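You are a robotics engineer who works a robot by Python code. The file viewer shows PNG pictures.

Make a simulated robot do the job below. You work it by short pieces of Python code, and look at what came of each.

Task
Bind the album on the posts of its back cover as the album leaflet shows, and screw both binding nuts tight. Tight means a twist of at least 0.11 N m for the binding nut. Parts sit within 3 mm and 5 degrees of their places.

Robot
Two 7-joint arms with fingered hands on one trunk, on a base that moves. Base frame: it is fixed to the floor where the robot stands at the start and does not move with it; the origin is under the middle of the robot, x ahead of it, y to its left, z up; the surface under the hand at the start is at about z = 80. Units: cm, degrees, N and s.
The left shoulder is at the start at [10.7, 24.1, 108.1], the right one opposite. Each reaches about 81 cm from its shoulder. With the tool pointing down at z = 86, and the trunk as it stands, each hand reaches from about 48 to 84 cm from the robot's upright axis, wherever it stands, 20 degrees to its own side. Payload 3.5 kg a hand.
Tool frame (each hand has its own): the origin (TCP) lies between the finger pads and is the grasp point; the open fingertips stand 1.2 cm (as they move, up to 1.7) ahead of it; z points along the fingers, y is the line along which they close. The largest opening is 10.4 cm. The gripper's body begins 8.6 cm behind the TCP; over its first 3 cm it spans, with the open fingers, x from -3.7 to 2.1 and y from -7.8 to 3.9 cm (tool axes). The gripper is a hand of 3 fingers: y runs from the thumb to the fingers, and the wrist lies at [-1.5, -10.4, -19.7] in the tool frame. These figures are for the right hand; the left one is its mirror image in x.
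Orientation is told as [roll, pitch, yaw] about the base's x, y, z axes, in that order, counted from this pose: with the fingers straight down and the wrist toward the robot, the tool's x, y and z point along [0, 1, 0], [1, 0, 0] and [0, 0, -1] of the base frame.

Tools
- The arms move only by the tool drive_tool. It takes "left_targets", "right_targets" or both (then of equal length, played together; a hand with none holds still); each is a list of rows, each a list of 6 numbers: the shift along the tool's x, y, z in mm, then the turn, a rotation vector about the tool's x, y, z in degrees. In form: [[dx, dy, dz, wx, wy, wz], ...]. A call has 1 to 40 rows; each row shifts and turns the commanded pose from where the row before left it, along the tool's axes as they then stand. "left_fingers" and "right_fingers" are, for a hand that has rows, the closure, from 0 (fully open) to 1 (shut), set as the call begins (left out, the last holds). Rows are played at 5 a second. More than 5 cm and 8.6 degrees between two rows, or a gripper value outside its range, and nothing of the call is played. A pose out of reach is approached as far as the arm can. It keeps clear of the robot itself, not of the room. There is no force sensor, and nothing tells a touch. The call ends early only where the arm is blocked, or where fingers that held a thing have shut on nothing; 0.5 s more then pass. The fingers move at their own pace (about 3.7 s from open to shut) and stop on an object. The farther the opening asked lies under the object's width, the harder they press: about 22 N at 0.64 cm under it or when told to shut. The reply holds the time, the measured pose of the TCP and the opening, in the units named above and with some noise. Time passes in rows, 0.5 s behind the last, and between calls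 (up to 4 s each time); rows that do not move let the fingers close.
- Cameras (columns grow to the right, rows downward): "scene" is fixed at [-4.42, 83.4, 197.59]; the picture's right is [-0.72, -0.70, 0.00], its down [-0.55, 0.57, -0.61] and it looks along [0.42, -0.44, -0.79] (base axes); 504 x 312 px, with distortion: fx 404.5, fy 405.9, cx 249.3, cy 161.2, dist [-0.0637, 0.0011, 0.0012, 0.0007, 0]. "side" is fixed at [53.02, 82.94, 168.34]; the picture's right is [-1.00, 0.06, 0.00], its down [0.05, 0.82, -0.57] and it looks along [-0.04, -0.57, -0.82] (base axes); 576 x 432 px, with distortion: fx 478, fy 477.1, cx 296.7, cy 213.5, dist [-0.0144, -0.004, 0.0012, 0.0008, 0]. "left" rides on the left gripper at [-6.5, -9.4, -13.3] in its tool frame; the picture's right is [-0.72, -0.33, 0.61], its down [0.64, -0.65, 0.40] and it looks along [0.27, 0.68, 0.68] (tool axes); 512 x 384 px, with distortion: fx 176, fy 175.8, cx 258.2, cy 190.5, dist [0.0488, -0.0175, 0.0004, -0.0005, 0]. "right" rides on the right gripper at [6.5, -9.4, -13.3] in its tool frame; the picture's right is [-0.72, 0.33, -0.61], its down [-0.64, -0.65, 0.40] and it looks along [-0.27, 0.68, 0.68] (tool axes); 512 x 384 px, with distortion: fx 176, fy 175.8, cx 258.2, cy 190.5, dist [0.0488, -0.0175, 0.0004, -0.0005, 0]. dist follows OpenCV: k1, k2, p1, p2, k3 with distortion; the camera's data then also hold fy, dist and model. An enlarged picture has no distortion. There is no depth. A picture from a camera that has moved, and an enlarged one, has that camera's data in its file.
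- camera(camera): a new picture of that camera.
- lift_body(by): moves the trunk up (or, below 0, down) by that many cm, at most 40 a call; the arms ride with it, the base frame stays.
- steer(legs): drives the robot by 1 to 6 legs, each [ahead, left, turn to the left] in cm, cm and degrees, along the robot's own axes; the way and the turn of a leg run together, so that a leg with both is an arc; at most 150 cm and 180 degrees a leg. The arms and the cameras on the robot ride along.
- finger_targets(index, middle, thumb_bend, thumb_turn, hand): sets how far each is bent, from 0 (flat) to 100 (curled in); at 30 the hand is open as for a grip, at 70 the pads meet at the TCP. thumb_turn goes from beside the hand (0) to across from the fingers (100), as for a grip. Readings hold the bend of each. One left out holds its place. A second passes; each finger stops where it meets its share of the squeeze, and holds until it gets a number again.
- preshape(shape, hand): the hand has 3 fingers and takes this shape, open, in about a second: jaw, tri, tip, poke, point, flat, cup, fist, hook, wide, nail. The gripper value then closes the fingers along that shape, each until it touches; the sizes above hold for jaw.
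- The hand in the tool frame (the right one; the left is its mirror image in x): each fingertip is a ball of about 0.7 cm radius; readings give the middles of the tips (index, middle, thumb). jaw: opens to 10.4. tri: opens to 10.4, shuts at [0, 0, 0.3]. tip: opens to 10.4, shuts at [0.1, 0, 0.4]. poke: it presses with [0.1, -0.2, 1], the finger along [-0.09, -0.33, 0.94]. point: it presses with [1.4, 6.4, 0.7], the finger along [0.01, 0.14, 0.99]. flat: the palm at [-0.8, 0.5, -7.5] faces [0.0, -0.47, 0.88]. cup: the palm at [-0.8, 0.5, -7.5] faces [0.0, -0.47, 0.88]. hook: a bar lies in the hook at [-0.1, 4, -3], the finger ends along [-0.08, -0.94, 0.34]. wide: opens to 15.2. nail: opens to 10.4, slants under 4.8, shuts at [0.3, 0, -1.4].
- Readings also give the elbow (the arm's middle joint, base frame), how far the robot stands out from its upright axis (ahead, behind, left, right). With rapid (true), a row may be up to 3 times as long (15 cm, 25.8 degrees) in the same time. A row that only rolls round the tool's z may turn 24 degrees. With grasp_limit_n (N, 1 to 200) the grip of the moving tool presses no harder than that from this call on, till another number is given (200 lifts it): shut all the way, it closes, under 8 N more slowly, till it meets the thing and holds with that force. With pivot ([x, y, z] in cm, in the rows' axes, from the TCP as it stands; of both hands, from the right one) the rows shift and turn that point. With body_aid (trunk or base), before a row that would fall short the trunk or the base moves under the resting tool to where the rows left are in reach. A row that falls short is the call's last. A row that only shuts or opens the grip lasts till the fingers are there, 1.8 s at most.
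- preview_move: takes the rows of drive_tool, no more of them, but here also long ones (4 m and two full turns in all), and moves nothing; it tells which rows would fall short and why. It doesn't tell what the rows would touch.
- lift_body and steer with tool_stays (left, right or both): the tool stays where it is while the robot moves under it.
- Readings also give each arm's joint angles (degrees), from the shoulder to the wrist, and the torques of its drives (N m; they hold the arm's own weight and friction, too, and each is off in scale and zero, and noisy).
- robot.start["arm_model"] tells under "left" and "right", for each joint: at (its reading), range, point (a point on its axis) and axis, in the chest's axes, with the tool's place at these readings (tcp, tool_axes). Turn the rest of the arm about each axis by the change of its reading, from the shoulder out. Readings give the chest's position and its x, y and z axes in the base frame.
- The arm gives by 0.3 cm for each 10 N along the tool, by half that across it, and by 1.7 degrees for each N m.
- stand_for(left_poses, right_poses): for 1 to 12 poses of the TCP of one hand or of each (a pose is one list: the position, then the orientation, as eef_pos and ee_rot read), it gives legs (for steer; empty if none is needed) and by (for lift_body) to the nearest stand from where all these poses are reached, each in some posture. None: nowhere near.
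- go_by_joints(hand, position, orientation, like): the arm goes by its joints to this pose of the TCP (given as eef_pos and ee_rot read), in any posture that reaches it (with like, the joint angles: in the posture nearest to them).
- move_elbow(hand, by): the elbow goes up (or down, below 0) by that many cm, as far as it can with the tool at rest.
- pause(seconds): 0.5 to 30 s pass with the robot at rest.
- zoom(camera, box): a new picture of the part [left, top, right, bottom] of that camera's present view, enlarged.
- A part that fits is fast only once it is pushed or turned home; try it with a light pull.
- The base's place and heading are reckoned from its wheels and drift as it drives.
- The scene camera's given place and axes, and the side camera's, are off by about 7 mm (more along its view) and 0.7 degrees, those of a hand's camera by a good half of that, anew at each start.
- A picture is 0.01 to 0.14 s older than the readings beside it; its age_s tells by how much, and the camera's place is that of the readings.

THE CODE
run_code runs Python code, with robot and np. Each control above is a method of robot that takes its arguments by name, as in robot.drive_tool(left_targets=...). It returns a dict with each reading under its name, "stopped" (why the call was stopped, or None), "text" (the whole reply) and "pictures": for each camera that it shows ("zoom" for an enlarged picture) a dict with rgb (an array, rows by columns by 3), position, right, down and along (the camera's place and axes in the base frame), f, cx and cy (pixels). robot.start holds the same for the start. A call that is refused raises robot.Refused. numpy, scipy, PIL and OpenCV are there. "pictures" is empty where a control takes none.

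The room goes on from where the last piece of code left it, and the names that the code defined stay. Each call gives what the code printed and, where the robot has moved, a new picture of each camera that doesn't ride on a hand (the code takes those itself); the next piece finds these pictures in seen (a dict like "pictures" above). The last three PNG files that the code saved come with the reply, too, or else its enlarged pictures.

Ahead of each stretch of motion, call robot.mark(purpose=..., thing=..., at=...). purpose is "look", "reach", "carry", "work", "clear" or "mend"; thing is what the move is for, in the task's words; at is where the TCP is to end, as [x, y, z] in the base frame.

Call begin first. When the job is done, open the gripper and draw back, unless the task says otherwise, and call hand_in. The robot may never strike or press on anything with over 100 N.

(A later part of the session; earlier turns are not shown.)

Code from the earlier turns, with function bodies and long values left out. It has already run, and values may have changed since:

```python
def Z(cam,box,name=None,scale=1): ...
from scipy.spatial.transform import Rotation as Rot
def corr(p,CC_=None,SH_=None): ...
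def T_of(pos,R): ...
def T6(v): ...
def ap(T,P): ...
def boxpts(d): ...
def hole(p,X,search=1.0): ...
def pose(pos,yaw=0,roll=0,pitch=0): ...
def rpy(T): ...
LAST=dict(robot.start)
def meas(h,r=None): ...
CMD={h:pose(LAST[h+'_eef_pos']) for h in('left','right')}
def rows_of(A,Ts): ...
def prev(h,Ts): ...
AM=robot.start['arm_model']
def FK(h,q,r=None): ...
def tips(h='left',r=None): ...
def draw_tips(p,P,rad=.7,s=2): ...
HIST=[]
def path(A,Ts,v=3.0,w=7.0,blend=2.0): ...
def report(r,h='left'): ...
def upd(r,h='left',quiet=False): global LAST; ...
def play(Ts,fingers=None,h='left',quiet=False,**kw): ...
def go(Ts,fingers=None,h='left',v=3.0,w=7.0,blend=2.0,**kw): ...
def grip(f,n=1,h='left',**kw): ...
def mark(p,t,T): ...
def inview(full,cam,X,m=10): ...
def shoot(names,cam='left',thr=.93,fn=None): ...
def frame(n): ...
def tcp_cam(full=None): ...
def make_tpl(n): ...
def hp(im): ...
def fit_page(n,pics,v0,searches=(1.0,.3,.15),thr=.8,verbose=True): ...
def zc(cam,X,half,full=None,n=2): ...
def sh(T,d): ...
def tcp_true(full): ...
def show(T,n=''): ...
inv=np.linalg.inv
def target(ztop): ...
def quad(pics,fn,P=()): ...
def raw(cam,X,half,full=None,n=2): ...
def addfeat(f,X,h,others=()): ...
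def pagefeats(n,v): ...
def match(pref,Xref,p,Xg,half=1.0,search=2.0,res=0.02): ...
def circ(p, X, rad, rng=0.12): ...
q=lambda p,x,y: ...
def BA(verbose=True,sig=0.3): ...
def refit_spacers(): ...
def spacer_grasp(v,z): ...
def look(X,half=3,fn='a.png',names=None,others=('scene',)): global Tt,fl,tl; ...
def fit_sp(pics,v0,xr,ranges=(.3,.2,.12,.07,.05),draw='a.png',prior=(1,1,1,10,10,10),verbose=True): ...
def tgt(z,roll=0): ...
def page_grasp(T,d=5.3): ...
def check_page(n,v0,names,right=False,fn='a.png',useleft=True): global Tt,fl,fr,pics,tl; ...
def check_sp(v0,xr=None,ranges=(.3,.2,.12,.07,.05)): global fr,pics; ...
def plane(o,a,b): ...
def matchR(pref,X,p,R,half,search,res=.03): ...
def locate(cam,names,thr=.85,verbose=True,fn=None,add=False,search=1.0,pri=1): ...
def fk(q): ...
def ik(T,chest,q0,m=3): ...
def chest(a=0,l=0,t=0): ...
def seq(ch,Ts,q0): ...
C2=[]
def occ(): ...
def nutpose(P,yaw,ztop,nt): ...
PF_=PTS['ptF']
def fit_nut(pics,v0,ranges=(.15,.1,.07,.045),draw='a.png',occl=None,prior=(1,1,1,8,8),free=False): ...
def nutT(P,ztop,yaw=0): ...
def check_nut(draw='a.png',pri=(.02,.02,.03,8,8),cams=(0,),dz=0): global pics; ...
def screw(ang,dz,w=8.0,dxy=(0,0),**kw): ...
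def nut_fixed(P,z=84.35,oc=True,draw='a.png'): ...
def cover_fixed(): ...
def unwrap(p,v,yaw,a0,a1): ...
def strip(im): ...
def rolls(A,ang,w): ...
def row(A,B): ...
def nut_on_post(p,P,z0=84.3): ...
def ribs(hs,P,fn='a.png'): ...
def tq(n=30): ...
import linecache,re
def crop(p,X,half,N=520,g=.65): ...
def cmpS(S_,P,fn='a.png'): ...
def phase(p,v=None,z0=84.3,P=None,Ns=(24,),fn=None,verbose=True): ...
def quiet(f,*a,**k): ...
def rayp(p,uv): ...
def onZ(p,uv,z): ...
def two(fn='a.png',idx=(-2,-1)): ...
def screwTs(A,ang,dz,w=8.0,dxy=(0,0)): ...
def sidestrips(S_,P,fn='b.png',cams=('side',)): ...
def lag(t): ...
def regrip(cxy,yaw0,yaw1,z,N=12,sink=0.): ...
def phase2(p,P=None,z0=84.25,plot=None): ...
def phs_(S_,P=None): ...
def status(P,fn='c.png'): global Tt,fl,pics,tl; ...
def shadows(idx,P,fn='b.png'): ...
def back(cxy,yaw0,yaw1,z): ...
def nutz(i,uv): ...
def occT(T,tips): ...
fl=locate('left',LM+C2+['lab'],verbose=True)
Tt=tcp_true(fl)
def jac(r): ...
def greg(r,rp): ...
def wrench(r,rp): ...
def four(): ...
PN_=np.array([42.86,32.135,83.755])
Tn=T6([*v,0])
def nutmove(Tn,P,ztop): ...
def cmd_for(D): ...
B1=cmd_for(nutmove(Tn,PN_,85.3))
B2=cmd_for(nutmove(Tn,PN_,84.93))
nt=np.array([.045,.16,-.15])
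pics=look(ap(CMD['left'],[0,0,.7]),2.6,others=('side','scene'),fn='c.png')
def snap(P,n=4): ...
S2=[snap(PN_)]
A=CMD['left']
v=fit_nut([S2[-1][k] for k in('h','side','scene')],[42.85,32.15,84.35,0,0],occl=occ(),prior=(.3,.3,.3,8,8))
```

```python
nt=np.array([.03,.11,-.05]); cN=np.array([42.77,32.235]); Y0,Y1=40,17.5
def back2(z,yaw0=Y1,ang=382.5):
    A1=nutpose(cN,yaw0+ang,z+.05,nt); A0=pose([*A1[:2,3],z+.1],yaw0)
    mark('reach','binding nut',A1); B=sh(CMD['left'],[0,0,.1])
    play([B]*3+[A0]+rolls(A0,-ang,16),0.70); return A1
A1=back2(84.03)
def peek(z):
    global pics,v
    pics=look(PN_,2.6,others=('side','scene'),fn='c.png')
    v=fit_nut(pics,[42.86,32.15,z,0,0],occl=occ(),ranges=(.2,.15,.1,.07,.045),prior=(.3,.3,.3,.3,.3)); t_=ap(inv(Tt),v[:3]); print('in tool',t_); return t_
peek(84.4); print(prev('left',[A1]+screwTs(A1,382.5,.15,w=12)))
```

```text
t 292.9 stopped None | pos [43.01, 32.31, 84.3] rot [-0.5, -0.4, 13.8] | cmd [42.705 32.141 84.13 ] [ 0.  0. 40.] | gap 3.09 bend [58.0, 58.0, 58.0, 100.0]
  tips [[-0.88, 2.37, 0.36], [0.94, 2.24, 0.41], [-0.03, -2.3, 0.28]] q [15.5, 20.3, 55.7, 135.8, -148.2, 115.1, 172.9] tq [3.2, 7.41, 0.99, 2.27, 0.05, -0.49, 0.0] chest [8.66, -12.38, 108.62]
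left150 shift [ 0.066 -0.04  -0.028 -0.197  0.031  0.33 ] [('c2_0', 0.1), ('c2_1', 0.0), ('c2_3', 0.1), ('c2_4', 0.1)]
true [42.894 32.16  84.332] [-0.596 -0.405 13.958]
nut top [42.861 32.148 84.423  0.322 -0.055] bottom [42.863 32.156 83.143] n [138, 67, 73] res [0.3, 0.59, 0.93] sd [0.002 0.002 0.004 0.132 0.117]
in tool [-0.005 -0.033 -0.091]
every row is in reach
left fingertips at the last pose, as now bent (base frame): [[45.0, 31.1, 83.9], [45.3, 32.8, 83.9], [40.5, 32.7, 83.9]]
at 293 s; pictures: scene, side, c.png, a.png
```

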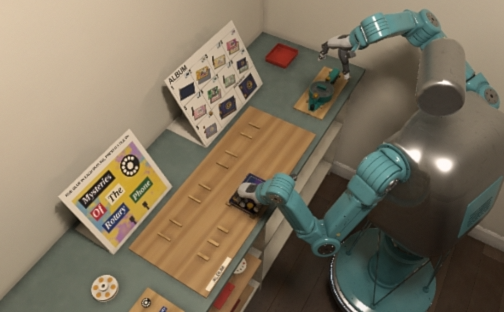

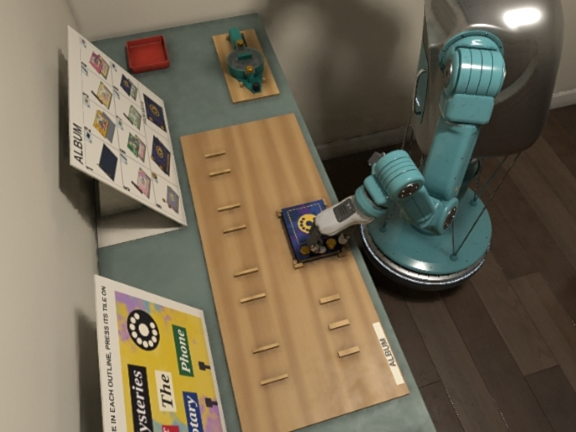

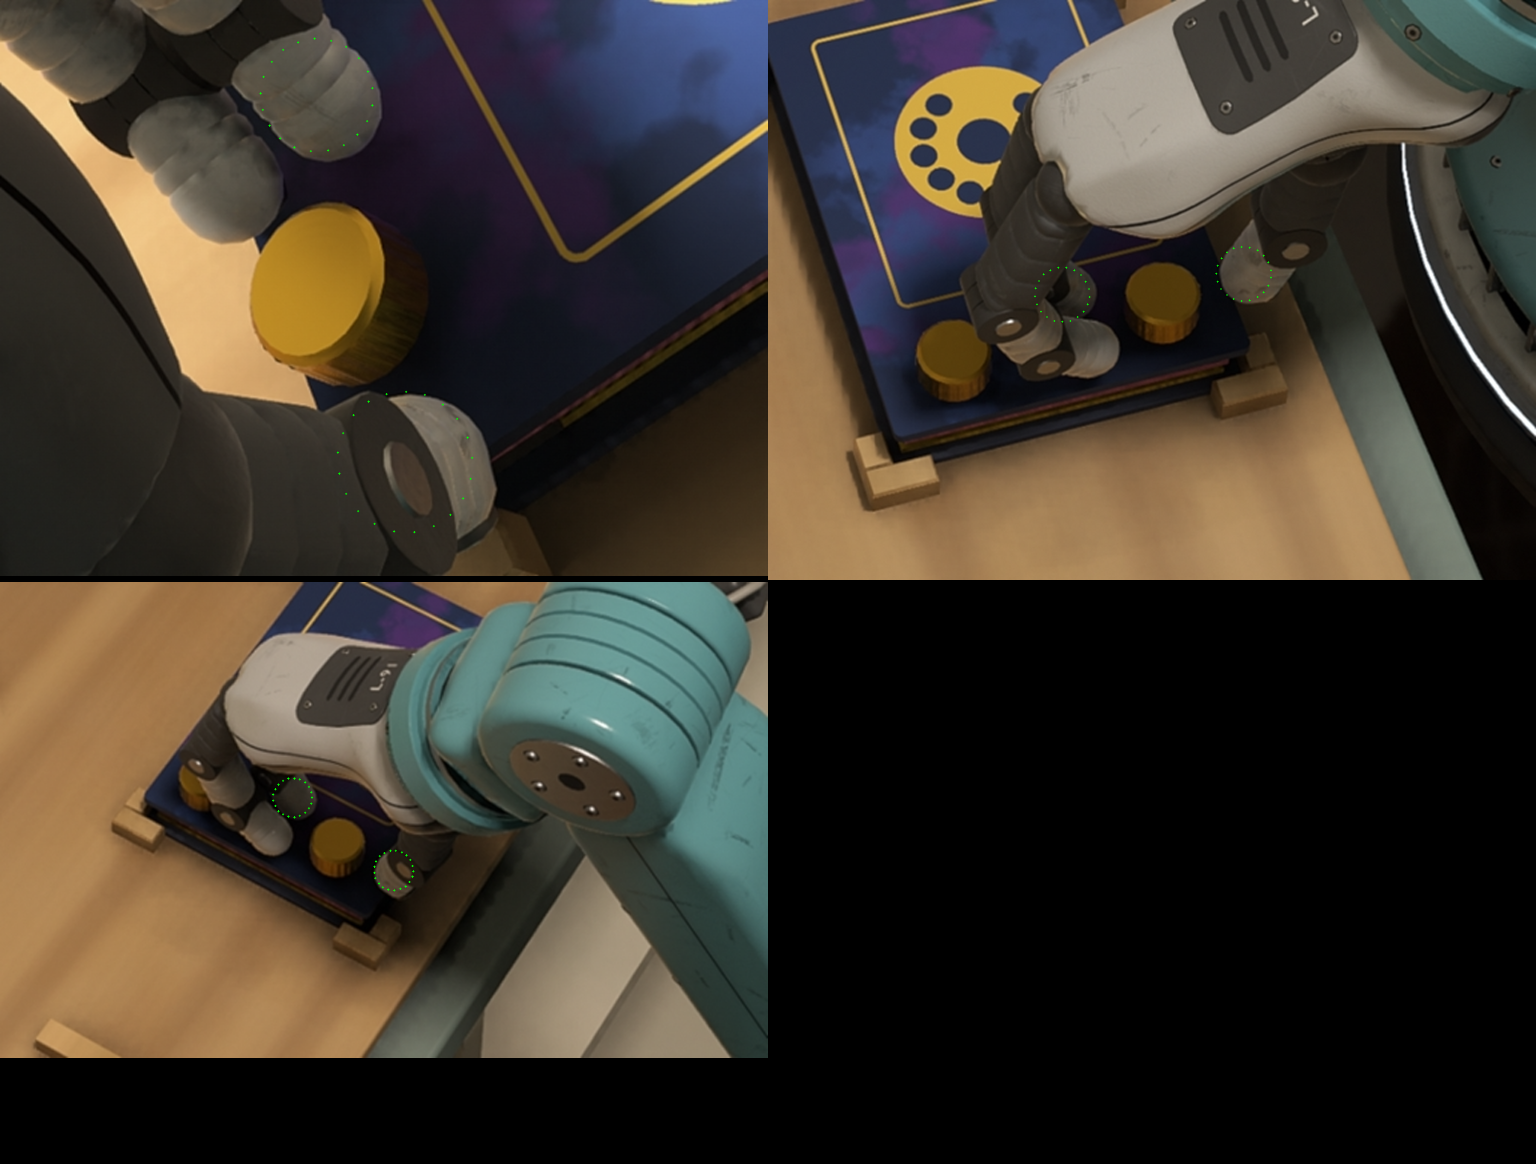

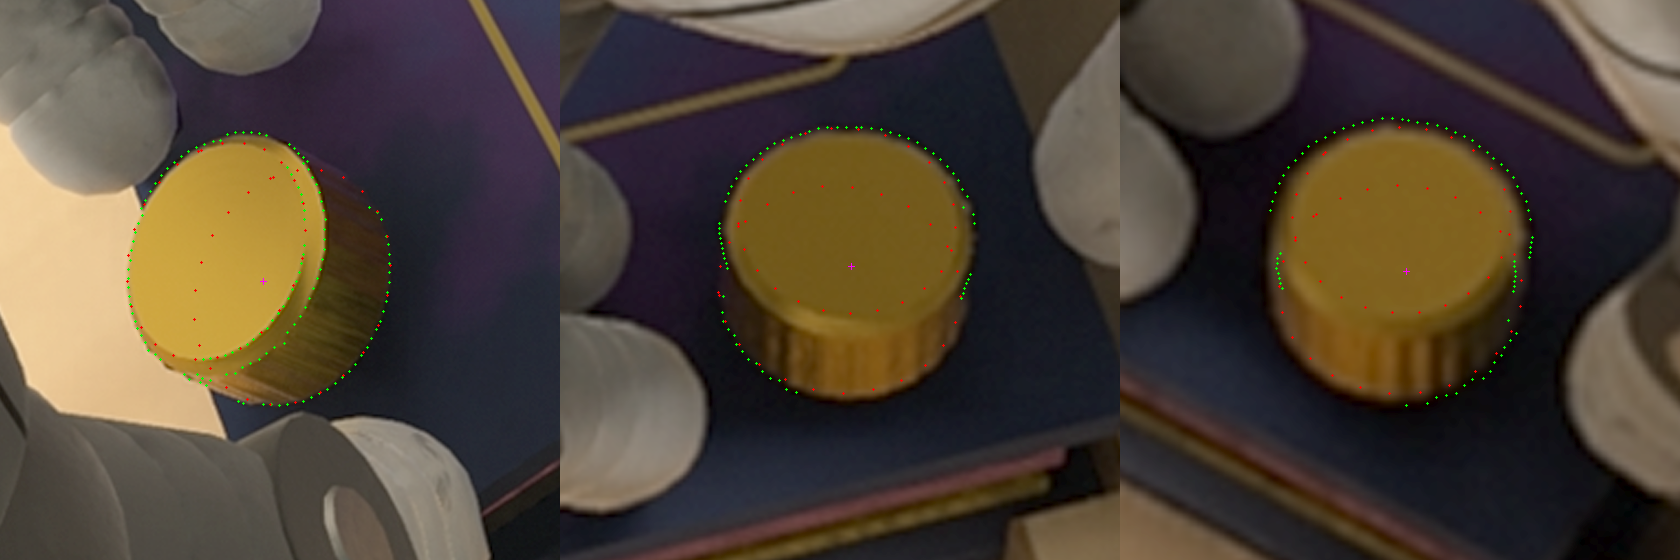

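```python
print(LAST['text'][:900])
def ptips(rows):
    t=robot.preview_move(left_targets=rows)['text']; m=re.search(r'\(base frame\): (\[\[.*\]\])',t); return np.array(eval(m.group(1)))
def resync():
    ax=[]
    for i in range(3):
        e=np.zeros(6); e[i]=1500; ax.append((ptips([list(e)])-ptips([list(-e)])).mean(0)/300)
    R=Rot.from_matrix(np.array(ax).T).as_matrix(); ps=[]
    for k in range(6):
        e=np.r_[np.random.uniform(-3,3,3),0,0,0]; ps.append((ptips([list(e)])-(np.array(LAST['left_fingertips'])+e[:3]/10)@R.T).mean(0))
    return T_of(np.mean(ps,0),R)
Tc=resync(); show(Tc,'commanded'); show(CMD['left'],'mine')
```

```text
clock: 292.9
left_eef_pos: [43.01, 32.31, 84.3]
left_ee_rot: [-0.5, -0.4, 13.8]
left_finger_gap: 3.09
left_shape: tri
left_bend: [58.0, 58.0, 58.0, 100.0]
left_fingertips: [[-0.88, 2.37, 0.36], [0.94, 2.24, 0.41], [-0.03, -2.3, 0.28]]
left_joint angles: [15.5, 20.3, 55.7, 135.8, -148.2, 115.1, 172.9]
left_joint torques: [3.2, 7.41, 0.99, 2.27, 0.05, -0.49, 0.0]
left_elbow: [19.18, 23.34, 80.87]
left hand out of reach, approached as far as the arm can: row 28 (row 28: joint 6, 7 at its end (1 is at the shoulder); short by 0.1 cm and 11.0 degrees)
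right_eef_pos: [47.27, -11.07, 113.23]
right_ee_rot: [0.1, 0.0, -9.9]
right_finger_gap: 10.38
right_shape: jaw
right_bend: [30.0, 30.0, 30.0, 97.0]
right_fingertips: [[0.54, 5.78, 0.32], [-1.12, 5.96, 0.36], [0.0, -5.9, 0.17]]
right_joint angles: [131.3, -3.2, -70.0, 84.6, -102.3, 109.2, -96.0]
right_joint torques: [14.22, 3.31, 3.08, -1.65, -0.4
commanded [42.859 32.237 84.328] [-0.096 -0.243 13.576]
mine [42.705 32.141 84.13 ] [ 0.  0. 40.]
at 293 s; pictures: scene, side
```

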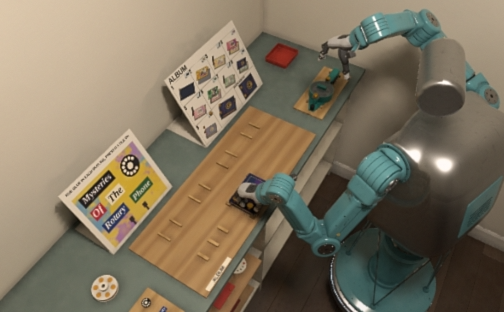

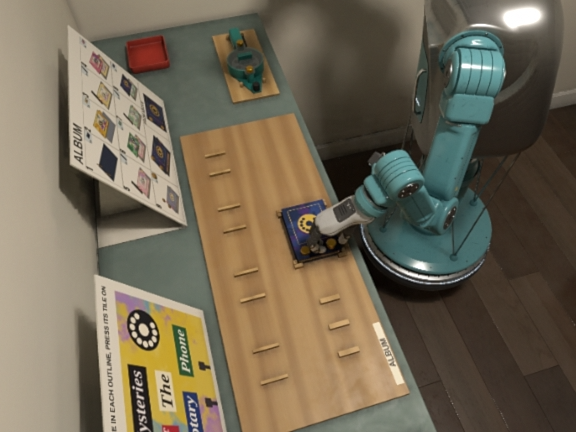

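```python
CMD['left']=T_of([42.71,32.17,84.09],Tc[:3,:3])
A1=nutpose(cN,11,84.04+.05,nt); mark('work','binding nut',A1)
play([A1]*5,1,grasp_limit_n=10)
S2.append(snap(PN_)); phs_(S2[-1:],PN_); peek(84.42)
```

```text
t 294.4 stopped None | pos [42.96, 32.33, 84.25] rot [0.2, -0.1, 11.2] | cmd [42.668 32.185 84.04 ] [ 0.  0. 11.] | gap 1.17 bend [67.0, 66.0, 65.0, 100.0]
  tips [[-0.87, 1.23, 0.54], [0.95, 1.21, 0.43], [-0.06, -1.43, 0.23]] q [15.2, 20.9, 56.0, 135.1, -146.4, 115.2, 171.0] tq [3.21, 6.77, 1.76, 2.22, 0.02, -0.75, -0.02] chest [8.66, -12.4, 108.61]
true [42.826 32.159 84.239] [ 0.117 -0.489 11.309]
wrench [ 1.58  0.68  0.44 -0.03 -0.04  0.05] F world [ 0.4  1.7 -0.4]
11.3 world 9.75 hand 13.4 lag 2.3 [(13.7, 108), (13.2, 80), (10.2, 31), (14.2, 36)]
left152 shift [ 0.085 -0.078 -0.071  0.052 -0.366  0.29 ] [('c2_0', 0.2), ('c2_1', 0.3), ('c2_3', 0.1), ('c2_4', 0.2)]
true [42.827 32.159 84.238] [ 0.112 -0.489 11.304]
nut top [42.836 32.143 84.452  0.575  0.443] bottom [42.826 32.156 83.173] n [81, 55, 56] res [0.31, 0.66, 0.62] sd [0.003 0.002 0.003 0.156 0.214]
in tool [-0.017  0.007 -0.214]
at 294 s; pictures: scene, side, c.png, a.png
```

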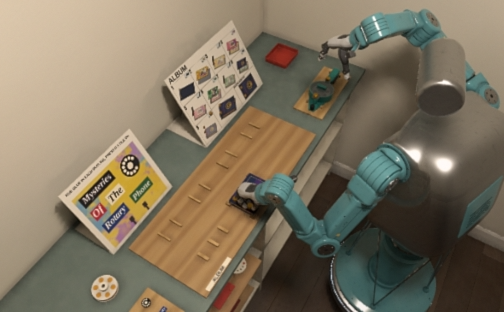

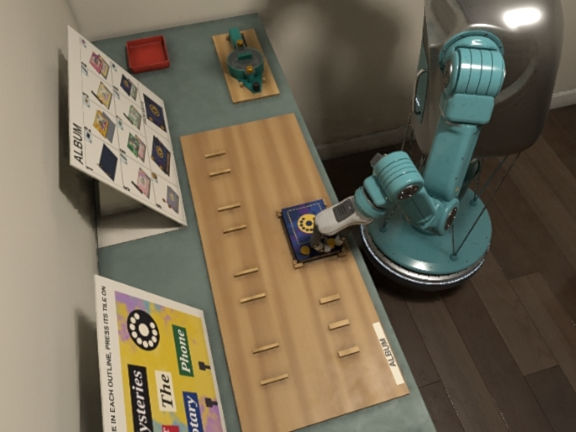

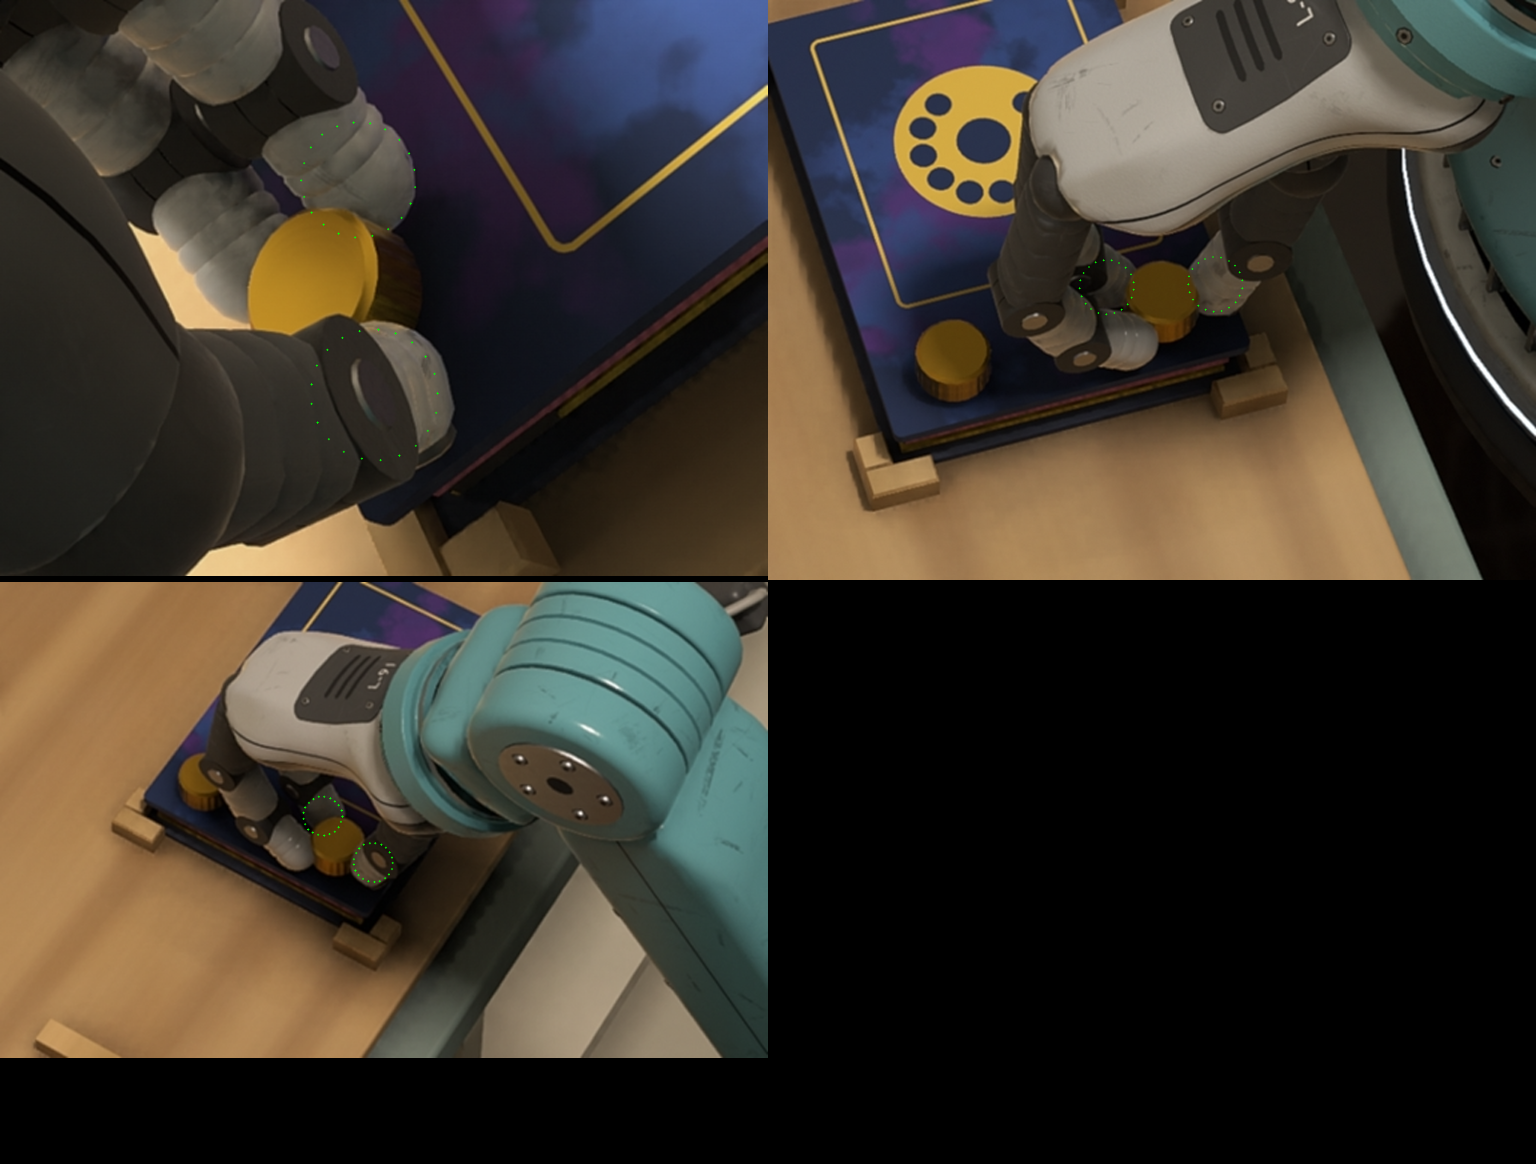

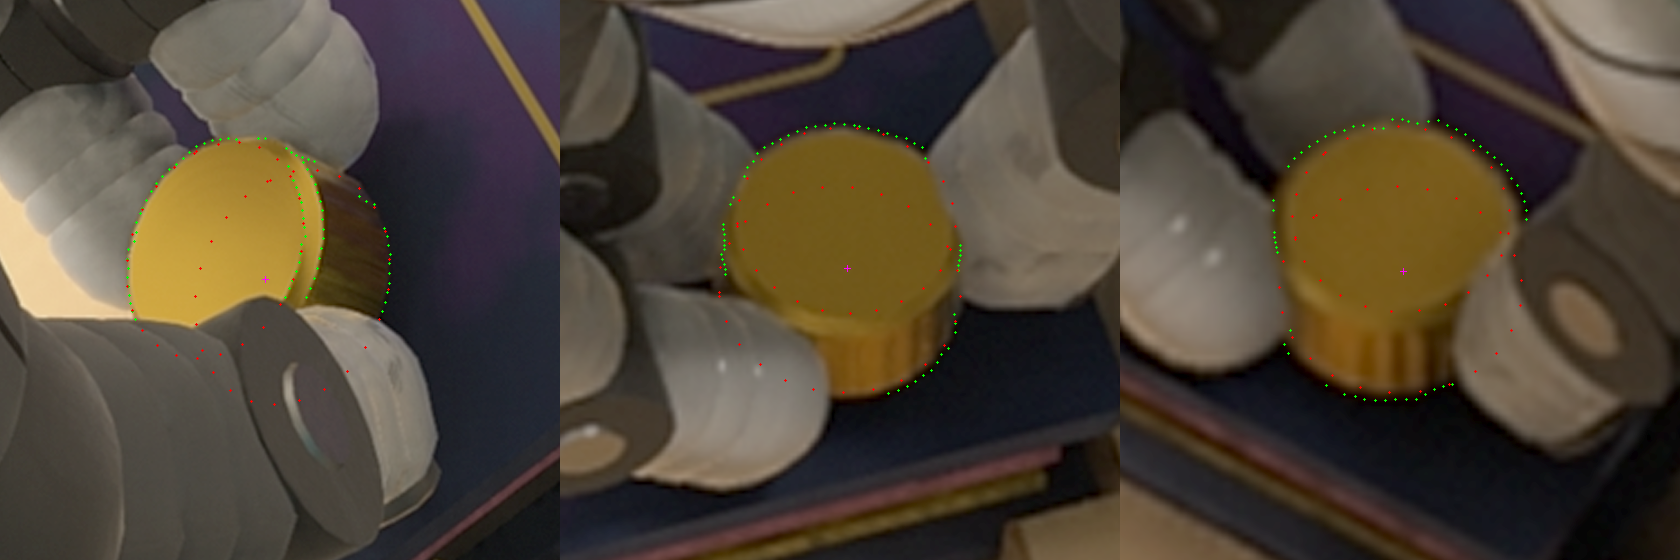

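```python
def stroke(ang,dz,early=0.,w=8.2,**kw):
    Ts=screwTs(CMD['left'],ang,dz,w); Ts=[sh(T_,[0,0,-early*min(1,(i+1)/5)]) for i,T_ in enumerate(Ts)]
    t_=prev('left',Ts); assert t_.startswith('every row'),t_
    mark('work','binding nut',Ts[-1]); play(Ts,**kw); assert 'out of reach' not in LAST['text'] and not LAST['stopped'],LAST['text']
    S2.append(snap(PN_)); phs_(S2[-1:],PN_)
stroke(172.5,.04,.07)
t_=peek(84.38)
if abs(t_[0])<.2 and abs(LAST['left_fingertips'][2][0])<.25:
    stroke(172.5,.04); peek(84.34)
```

```text
t 299.4 stopped None | pos [43.07, 32.31, 84.21] rot [0.0, -0.4, -161.5] | cmd [42.865 32.298 83.93 ] [   0.     0.  -161.5] | gap 1.19 bend [67.0, 67.0, 65.0, 100.0]
  tips [[-0.87, 1.23, 0.54], [0.95, 1.21, 0.43], [-0.07, -1.31, 0.18]] q [-23.1, 108.9, 12.9, 88.7, -54.2, 98.0, 28.6] tq [8.16, 10.02, 5.62, -2.67, -0.13, 0.22, 0.06] chest [8.6, -12.5, 108.5]
true [42.966 32.16  84.182] [   0.046   -0.355 -161.412]
wrench [-1.03 -3.04 -1.34 -0.   -0.01  0.01] F world [2.6 1.9 1.3]
-161.4 world 2.75 hand 14.2 lag 2.6 [(14.4, 87), (13.9, 85), (0.7, 41), (2.2, 54)]
left154 shift [-0.165 -0.132 -0.115  0.101  0.003  0.355] [('c2_0', 0.3), ('c2_1', 0.0), ('c2_3', 0.3)]
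true [42.966 32.16  84.182] [   0.046   -0.355 -161.412]
nut top [42.893 32.181 84.432  0.982 -0.22 ] bottom [42.898 32.203 83.152] n [93, 57, 73] res [0.31, 0.57, 0.79] sd [0.004 0.004 0.007 0.109 0.15 ]
in tool [-0.043  0.064 -0.25 ]
t 304.3 stopped None | pos [42.88, 32.33, 84.15] rot [0.3, 0.2, 26.2] | cmd [42.684 32.16  83.89 ] [ 0.  0. 26.] | gap 1.13 bend [68.0, 67.0, 65.0, 100.0]
  tips [[-0.83, 1.1, 0.32], [1.0, 1.1, 0.4], [-0.02, -1.39, 0.35]] q [28.2, 129.6, -55.1, 138.7, -148.4, 34.8, -69.9] tq [2.48, 8.93, 4.44, -2.07, -0.24, 0.09, 0.09] chest [8.6, -12.48, 108.55]
true [42.877 32.192 84.104] [ 0.265 -0.19  26.167]
wrench [-1.17  1.89  0.63  0.04  0.07 -0.09] F world [ 2.2 -0.2 -0.6]
26.2 world 10.75 hand 14.6 lag 2.5 [(14.3, 109), (0.1, 74), (0.6, 34), (2.6, 37)]
left156 shift [ 0.015 -0.154 -0.03   0.041 -0.272  0.072] [('c2_0', 0.2), ('c2_1', 0.2), ('c2_3', 0.1), ('c2_4', 0.2)]
true [42.877 32.192 84.104] [ 0.266 -0.19  26.168]
nut top [42.844 32.131 84.358 -0.162  1.041] bottom [42.82  32.128 83.078] n [84, 50, 60] res [0.24, 0.59, 0.72] sd [0.002 0.002 0.003 0.113 0.189]
in tool [-0.039 -0.056 -0.254]
at 304 s; pictures: scene, side, c.png, a.png
```

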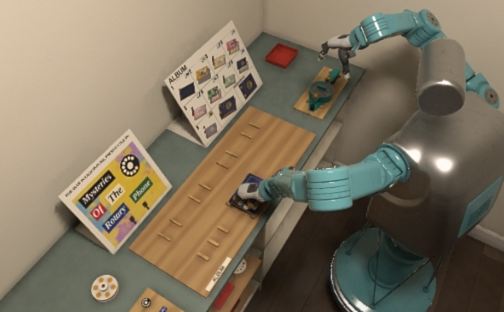

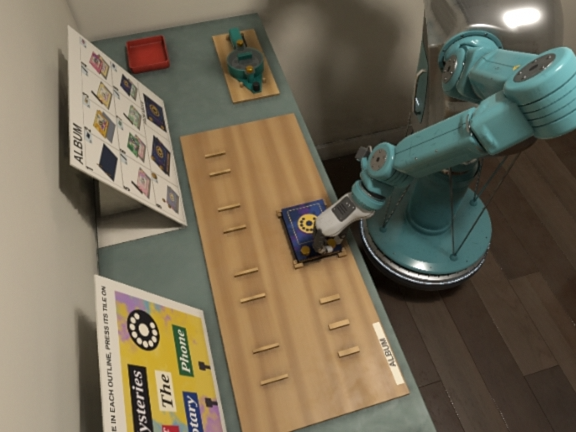

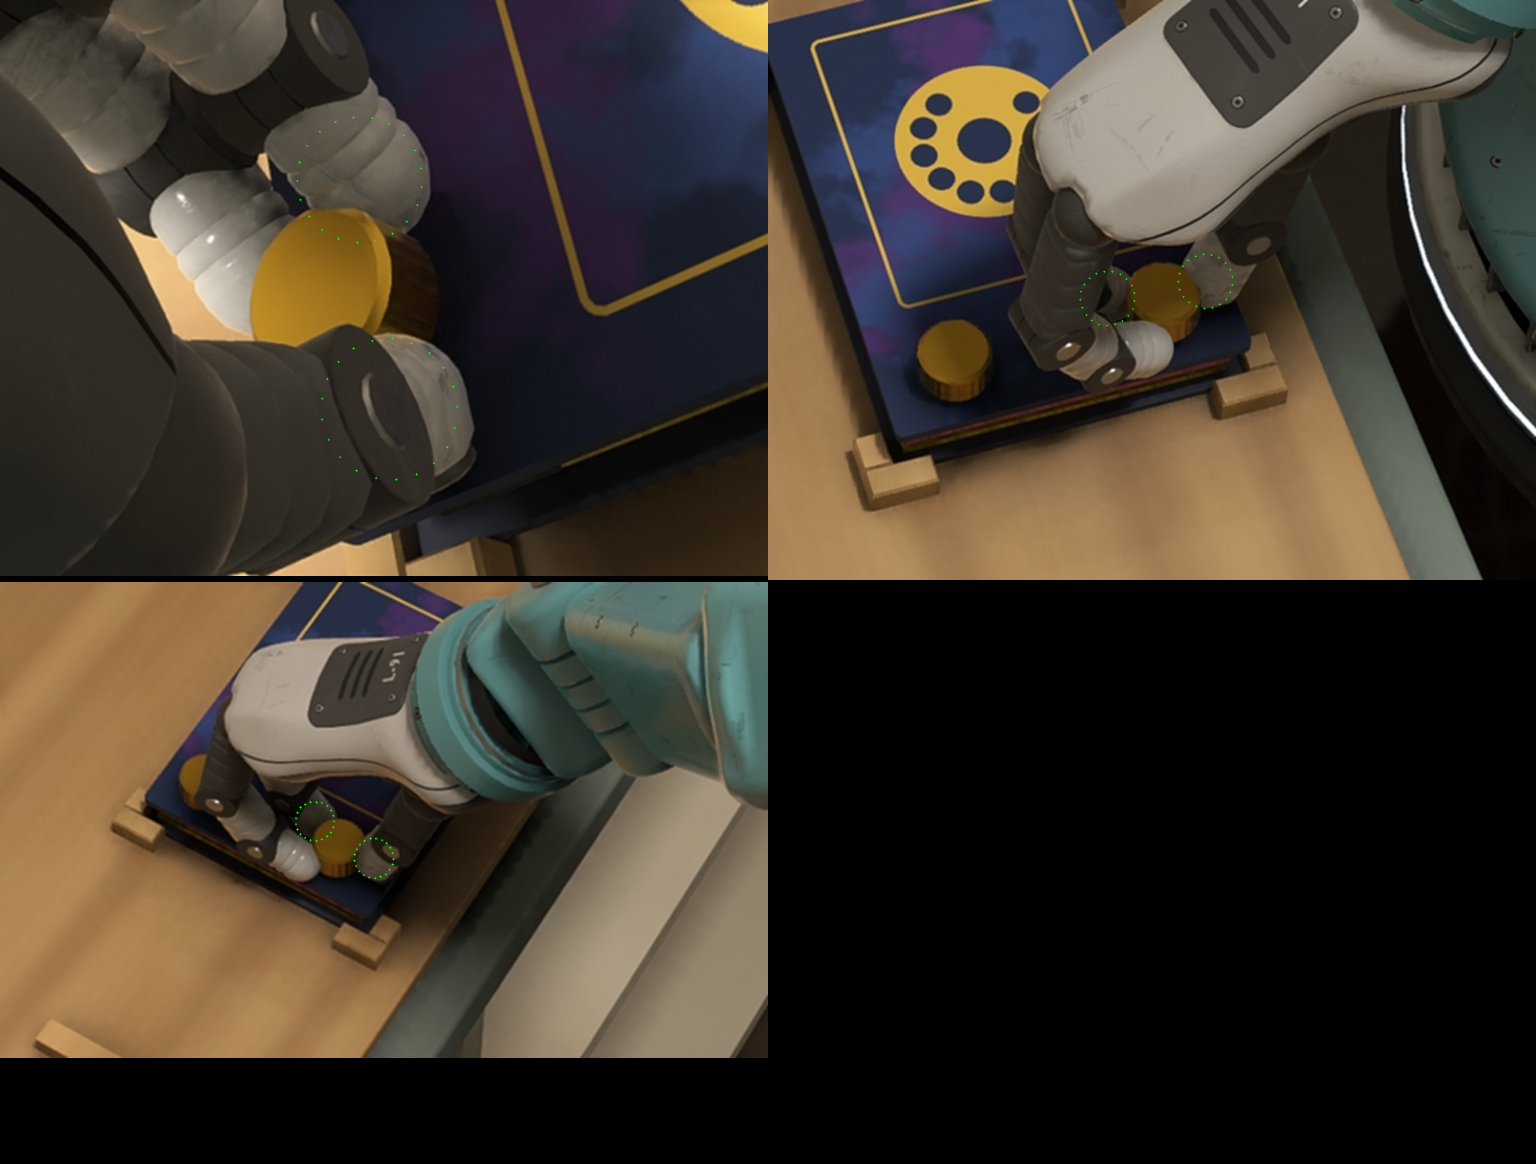

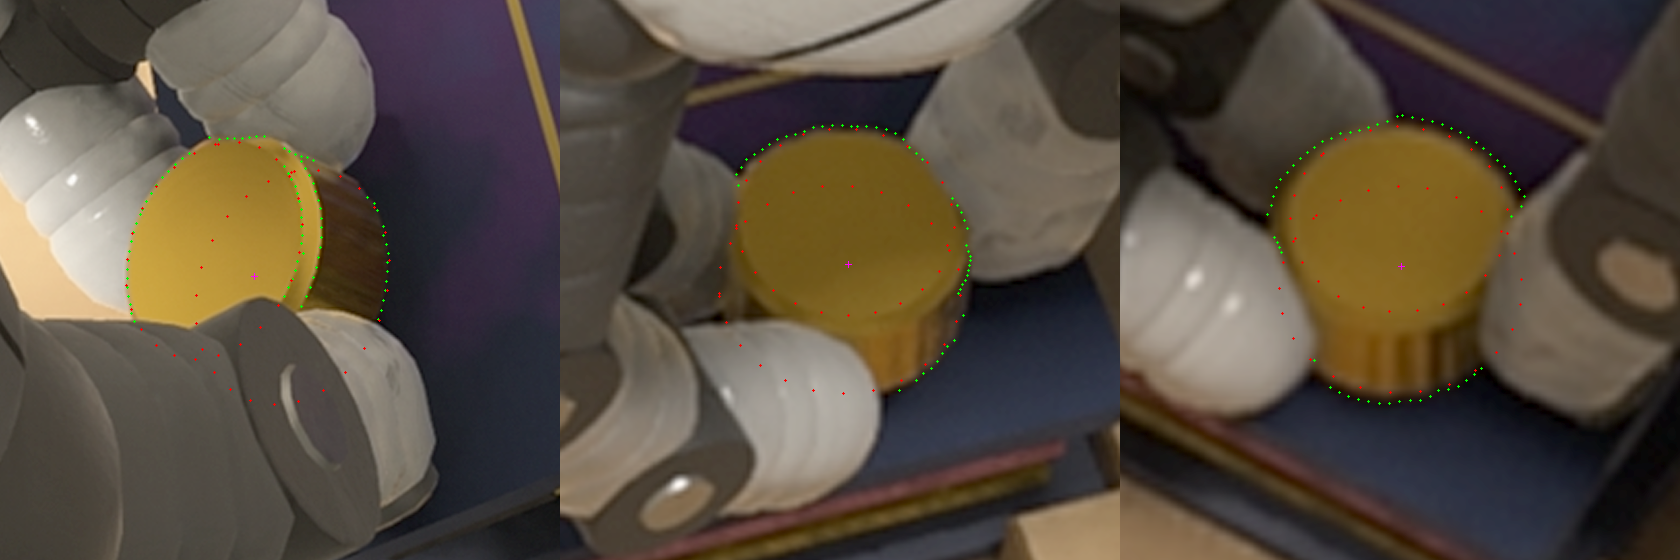

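```python
cN=np.array([42.715,32.21]); TOT=517.5
def cycle(z,N=10,ang=292.5,dz=.06,early=.05):
    global TOT
    A1=back2(z,26,ang); assert 'out of reach' not in LAST['text'] and not LAST['stopped']
    t_=peek(84.43-(TOT-172)/360*.08); assert np.hypot(t_[0],t_[1]-.05)<.25,t_
    mark('work','binding nut',A1); play([A1]*5,1,grasp_limit_n=N); S2.append(snap(PN_)); phs_(S2[-1:],PN_)
    stroke(ang,dz,early); TOT+=ang; return peek(84.43-(TOT-172)/360*.08)
t_=cycle(84.01)
if abs(t_[0])<.2 and abs(LAST['left_fingertips'][2][0])<.25: t_=cycle(83.98)
print(TOT)
```

```text
t 310.9 stopped None | pos [42.74, 32.38, 84.5] rot [0.0, -0.1, -41.6] | cmd [42.613 32.26  84.11 ] [  0.    0.  -41.5] | gap 2.94 bend [58.0, 58.0, 59.0, 100.0]
  tips [[-0.8, 2.21, 0.47], [0.88, 2.23, 0.35], [0.02, -2.33, 0.29]] q [-19.7, 50.4, 58.2, 113.5, -90.8, 88.1, 141.5] tq [1.39, 8.65, 5.77, 2.03, 0.39, -0.36, 0.05] chest [8.6, -12.42, 108.71]
left157 shift [ 0.063 -0.013  0.009 -0.026 -0.013  0.073] [('c2_3', 0.0), ('c2_4', 0.0)]
true [42.829 32.289 84.417] [ -0.091  -0.023 -41.576]
nut top [42.833 32.164 84.372  1.064 -0.56 ] bottom [42.846 32.188 83.092] n [129, 88, 0] res [0.31, 0.39] sd [0.002 0.001 0.003 0.135 0.12 ]
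in tool [-0.091  0.086  0.046]
t 313.1 stopped None | pos [42.78, 32.42, 84.25] rot [-0.1, -0.1, -41.6] | cmd [42.613 32.26  84.01 ] [  0.    0.  -41.5] | gap 0.97 bend [66.0, 67.0, 66.0, 100.0]
  tips [[-0.9, 1.06, 0.43], [0.91, 1.14, 0.44], [-0.01, -1.44, 0.22]] q [-19.7, 50.3, 58.0, 113.5, -90.8, 87.9, 141.5] tq [1.67, 9.95, 5.56, 1.66, 0.54, -0.62, 0.05] chest [8.6, -12.42, 108.71]
true [42.774 32.312 84.451] [ -0.066  -0.136 -41.681]
wrench [ 0.47  0.38 -1.29  0.04  0.   -0.01] F world [0.6 0.1 1.3]
-41.7 world 12.25 hand 8.9 lag 0.4 [(8.7, 86), (8.2, 71), (10.9, 30), (9.9, 43)]
t 320.9 stopped None | pos [42.77, 32.04, 84.43] rot [0.1, 0.0, 25.8] | cmd [42.629 32.135 83.9  ] [ 0.  0. 26.] | gap 0.89 bend [67.0, 67.0, 66.0, 100.0]
  tips [[-0.9, 1.06, 0.43], [0.93, 1.18, 0.42], [0.01, -1.31, 0.3]] q [29.0, 129.7, -55.6, 138.9, -148.5, 34.7, -70.3] tq [3.16, 9.58, 3.87, -1.92, -0.39, -0.05, -0.01] chest [8.69, -12.64, 108.69]
true [42.829 32.159 84.139] [-0.047 -0.498 25.831]
wrench [-0.53  1.04 -0.03  0.02 -0.03  0.12] F world [ 1.2 -0.   0. ]
25.8 world 9.75 hand 13.9 lag 0.1 [(13.7, 100), (13.9, 82), (0.4, 58), (14.2, 41)]
left160 shift [ 0.153 -0.007 -0.19   0.027 -0.356  0.05 ] [('c2_0', 0.2), ('c2_1', 0.2), ('c2_3', 0.2), ('c2_4', 0.3)]
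true [42.83  32.159 84.139] [-0.045 -0.498 25.833]
nut top [42.823 32.08  84.366 -0.906  0.456] bottom [42.813 32.059 83.086] n [81, 48, 55] res [0.31, 0.5, 0.88] sd [0.002 0.002 0.003 0.121 0.208]
in tool [-0.069 -0.038 -0.227]
t 327.6 stopped None | pos [42.57, 32.24, 84.36] rot [0.2, -0.2, -41.4] | cmd [42.613 32.26  84.08 ] [  0.    0.  -41.5] | gap 2.89 bend [57.0, 58.0, 59.0, 100.0]
  tips [[-0.9, 2.29, 0.37], [0.93, 2.33, 0.39], [-0.03, -2.39, 0.28]] q [32.2, 125.2, -62.2, 114.0, -6.3, 28.1, 86.9] tq [2.84, 11.09, 4.21, -2.25, 0.34, 0.03, -0.03] chest [8.59, -12.43, 108.81]
left161 shift [ 0.037 -0.163 -0.057  0.052  0.01  -0.005] [('c2_3', 0.1), ('c2_4', 0.1)]
true [42.757 32.188 84.374] [  0.138  -0.237 -41.516]
nut top [42.819 32.15  84.328  0.932 -0.634] bottom [42.833 32.171 83.048] n [131, 90, 0] res [0.34, 0.28] sd [0.002 0.001 0.003 0.124 0.109]
in tool [0.012 0.072 0.046]
t 329.6 stopped None | pos [42.62, 32.21, 84.33] rot [0.2, -0.3, -41.8] | cmd [42.613 32.26  83.98 ] [  0.    0.  -41.5] | gap 0.97 bend [66.0, 65.0, 66.0, 100.0]
  tips [[-0.97, 1.08, 0.45], [0.8, 1.28, 0.43], [0.01, -1.42, 0.29]] q [32.2, 125.1, -62.1, 113.9, -6.4, 28.3, 86.7] tq [2.63, 11.06, 4.1, -2.28, 0.3, 0.06, 0.03] chest [8.6, -12.43, 108.81]
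true [42.786 32.176 84.378] [  0.237  -0.358 -41.824]
wrench [ 0.15 -0.54 -0.35  0.01  0.    0.01] F world [-0.3  0.5  0.3]
-41.8 world 10.0 hand 6.8 lag -2.2 [(6.8, 83), (6.1, 47), (4.8, 28), (8.1, 48)]
t 337.4 stopped None | pos [42.8, 32.09, 84.21] rot [0.1, -0.3, 25.5] | cmd [42.629 32.135 83.87 ] [ 0.  0. 26.] | gap 1.11 bend [69.0, 65.0, 65.0, 100.0]
  tips [[-0.88, 0.9, 0.42], [0.94, 1.43, 0.4], [-0.06, -1.3, 0.16]] q [117.9, 120.9, -109.1, 139.2, -131.8, 70.2, -119.8] tq [-0.55, -1.87, 6.43, -0.43, -0.69, -0.03, -0.15] chest [8.8, -12.49, 108.7]
true [42.89  31.949 84.13 ] [-0.007 -0.554 25.353]
wrench [ 2.83 -0.43 -2.48  0.03 -0.08  0.18] F world [-1.6  2.4  2.5]
25.4 world 8.25 hand 12.9 lag 2.1 [(13.1, 78), (12.6, 57), (11.4, 50), (13.9, 58)]
left164 shift [ 0.217 -0.063 -0.27  -0.059 -0.257 -0.043] [('c2_0', 0.2), ('c2_1', 0.3), ('c2_3', 0.2), ('c2_4', 0.4)]
true [42.89  31.949 84.131] [-0.008 -0.552 25.353]
nut top [42.88  32.158 84.189 -0.048  0.615] bottom [42.866 32.156 82.909] n [65, 44, 54] res [0.2, 0.9, 0.43] sd [0.003 0.003 0.004 0.1   0.241]
in tool [ 0.193  0.081 -0.058]
1102.5
at 337 s; pictures: scene, side, c.png, a.png
```

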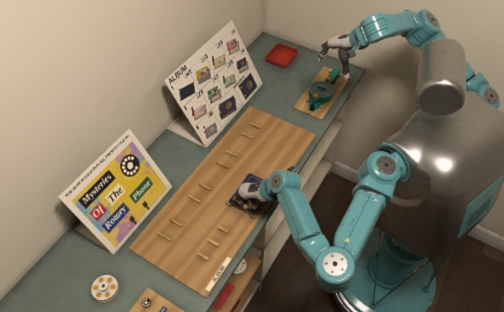

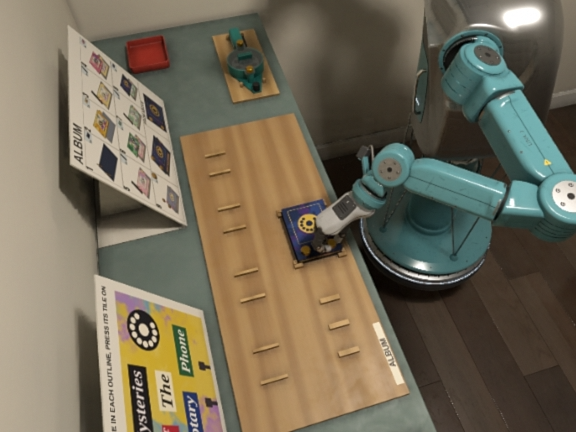

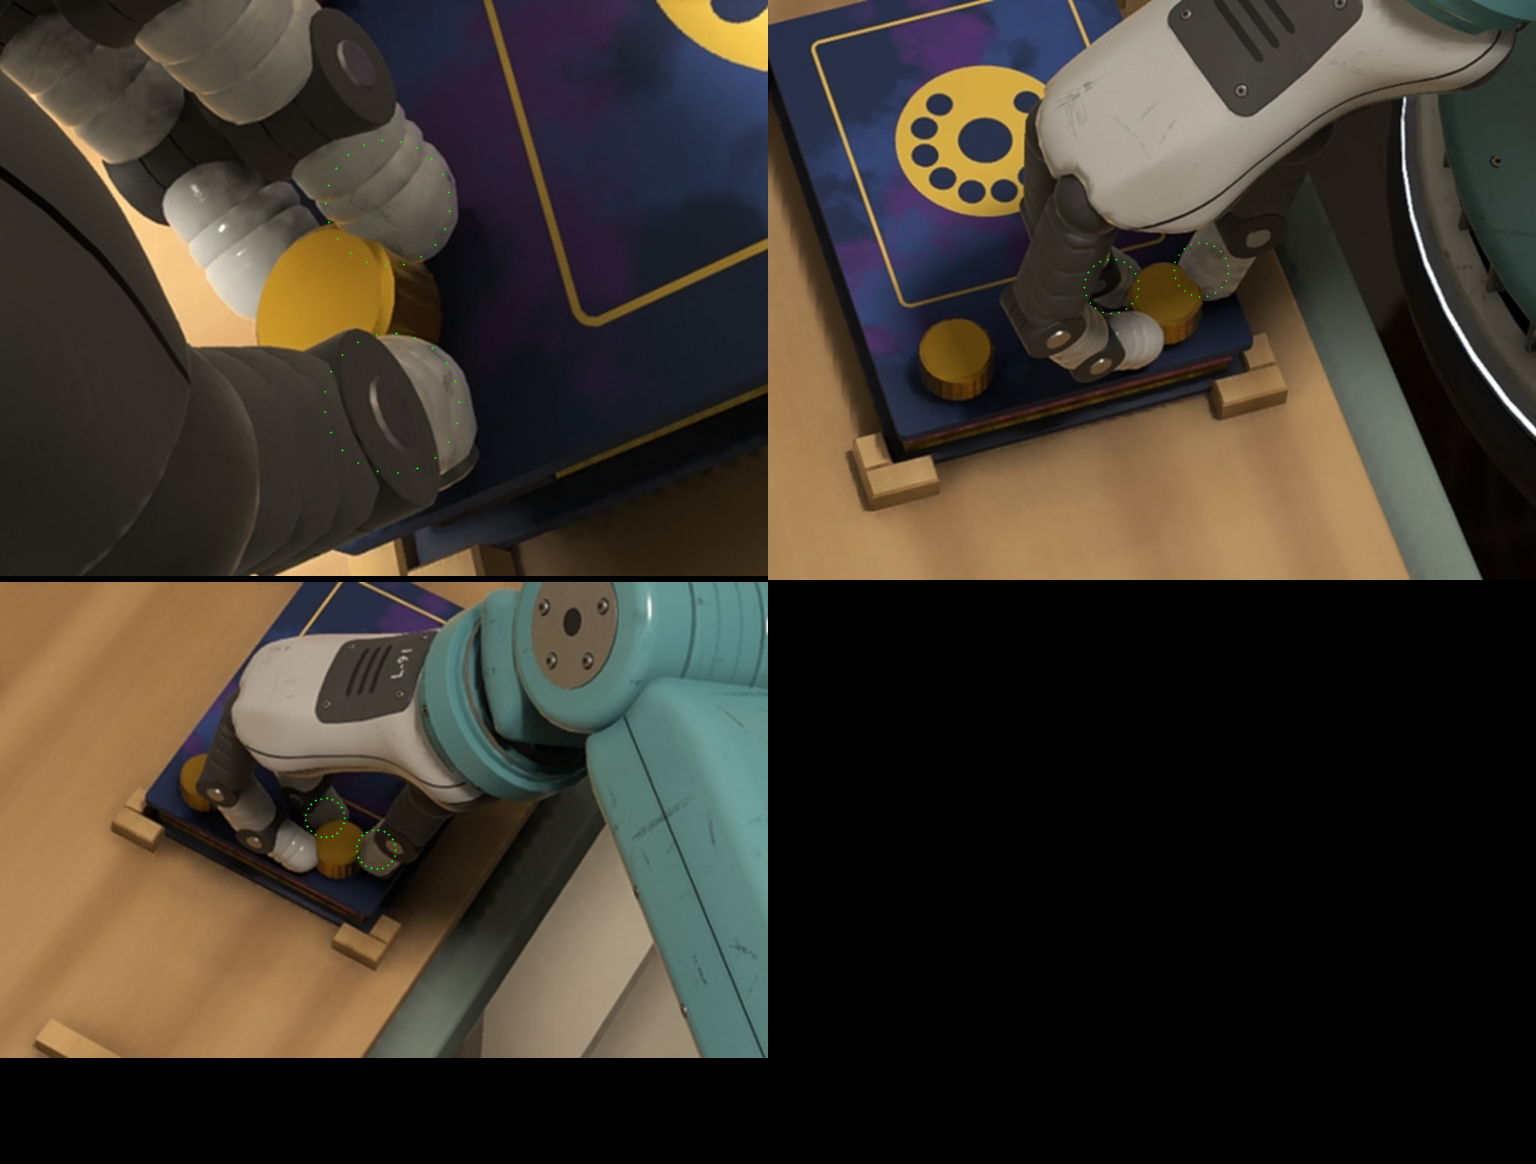

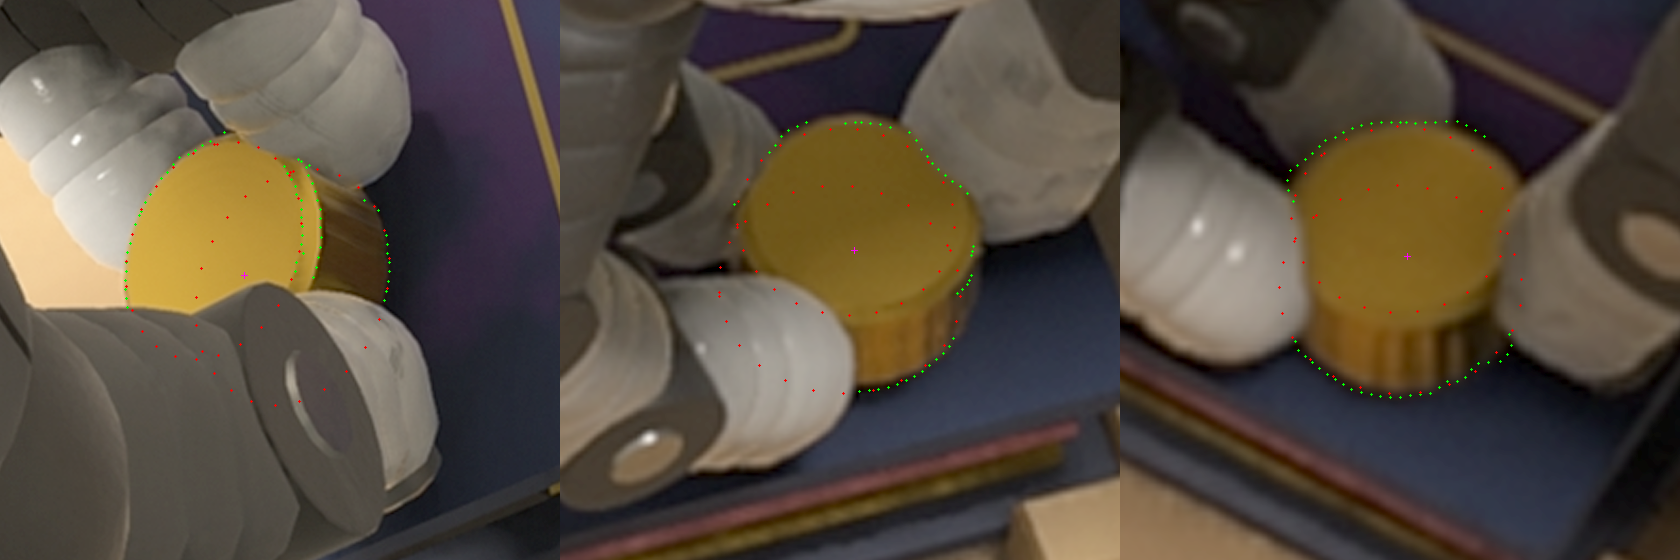

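```python
def back2(z,yaw0=26,ang=292.5):
    A1=nutpose(cN,yaw0+ang,z+.05,nt); A0=pose([*A1[:2,3],z+.1],yaw0); B=sh(CMD['left'],[0,0,.06])
    Ts=[B]*3+[A0]+rolls(A0,-ang,16); t_=prev('left',Ts); assert t_.startswith('every row'),t_
    mark('reach','binding nut',A1); play(Ts,0.70); return A1
A1=back2(83.9); print('out of reach' in LAST['text']); t_=peek(84.26)
v1=fit_nut([zc('side',PF_,2.6,n=3),zc('left',PF_,2.6,fl,n=3)],[48.3,33.38,84.1,0,0],occl=occ(),prior=(.3,.3,.3,.3,.3),draw='b.png')
```

```text
t 343.9 stopped None | pos [42.78, 32.34, 84.51] rot [0.1, 0.2, -41.6] | cmd [42.613 32.26  84.   ] [  0.    0.  -41.5] | gap 3.22 bend [58.0, 58.0, 57.0, 100.0]
  tips [[-0.92, 2.26, 0.38], [0.81, 2.4, 0.35], [0.03, -2.38, 0.33]] q [125.7, 120.0, -109.1, 113.9, -76.6, 64.9, 139.2] tq [0.0, -4.62, 6.43, 0.64, 0.37, -0.46, 0.06] chest [8.76, -12.47, 108.75]
False
left165 shift [ 0.08  -0.159 -0.018  0.097  0.014 -0.08 ] [('c2_3', 0.1), ('c2_4', 0.1)]
true [42.878 32.073 84.471] [  0.066   0.054 -41.858]
nut top [42.778 32.156 84.331  1.002 -0.308] bottom [42.785 32.178 83.052] n [133, 55, 0] res [0.33, 0.95] sd [0.003 0.001 0.004 0.153 0.106]
in tool [-0.005 -0.13   0.139]
nut top [48.243 33.598 84.413 -0.129 -0.281] bottom [48.249 33.595 83.133] n [84, 0] res [0.21] sd [0.008 0.074 0.126 0.322 0.424]
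at 344 s; pictures: scene, side, c.png, a.png, b.png
```

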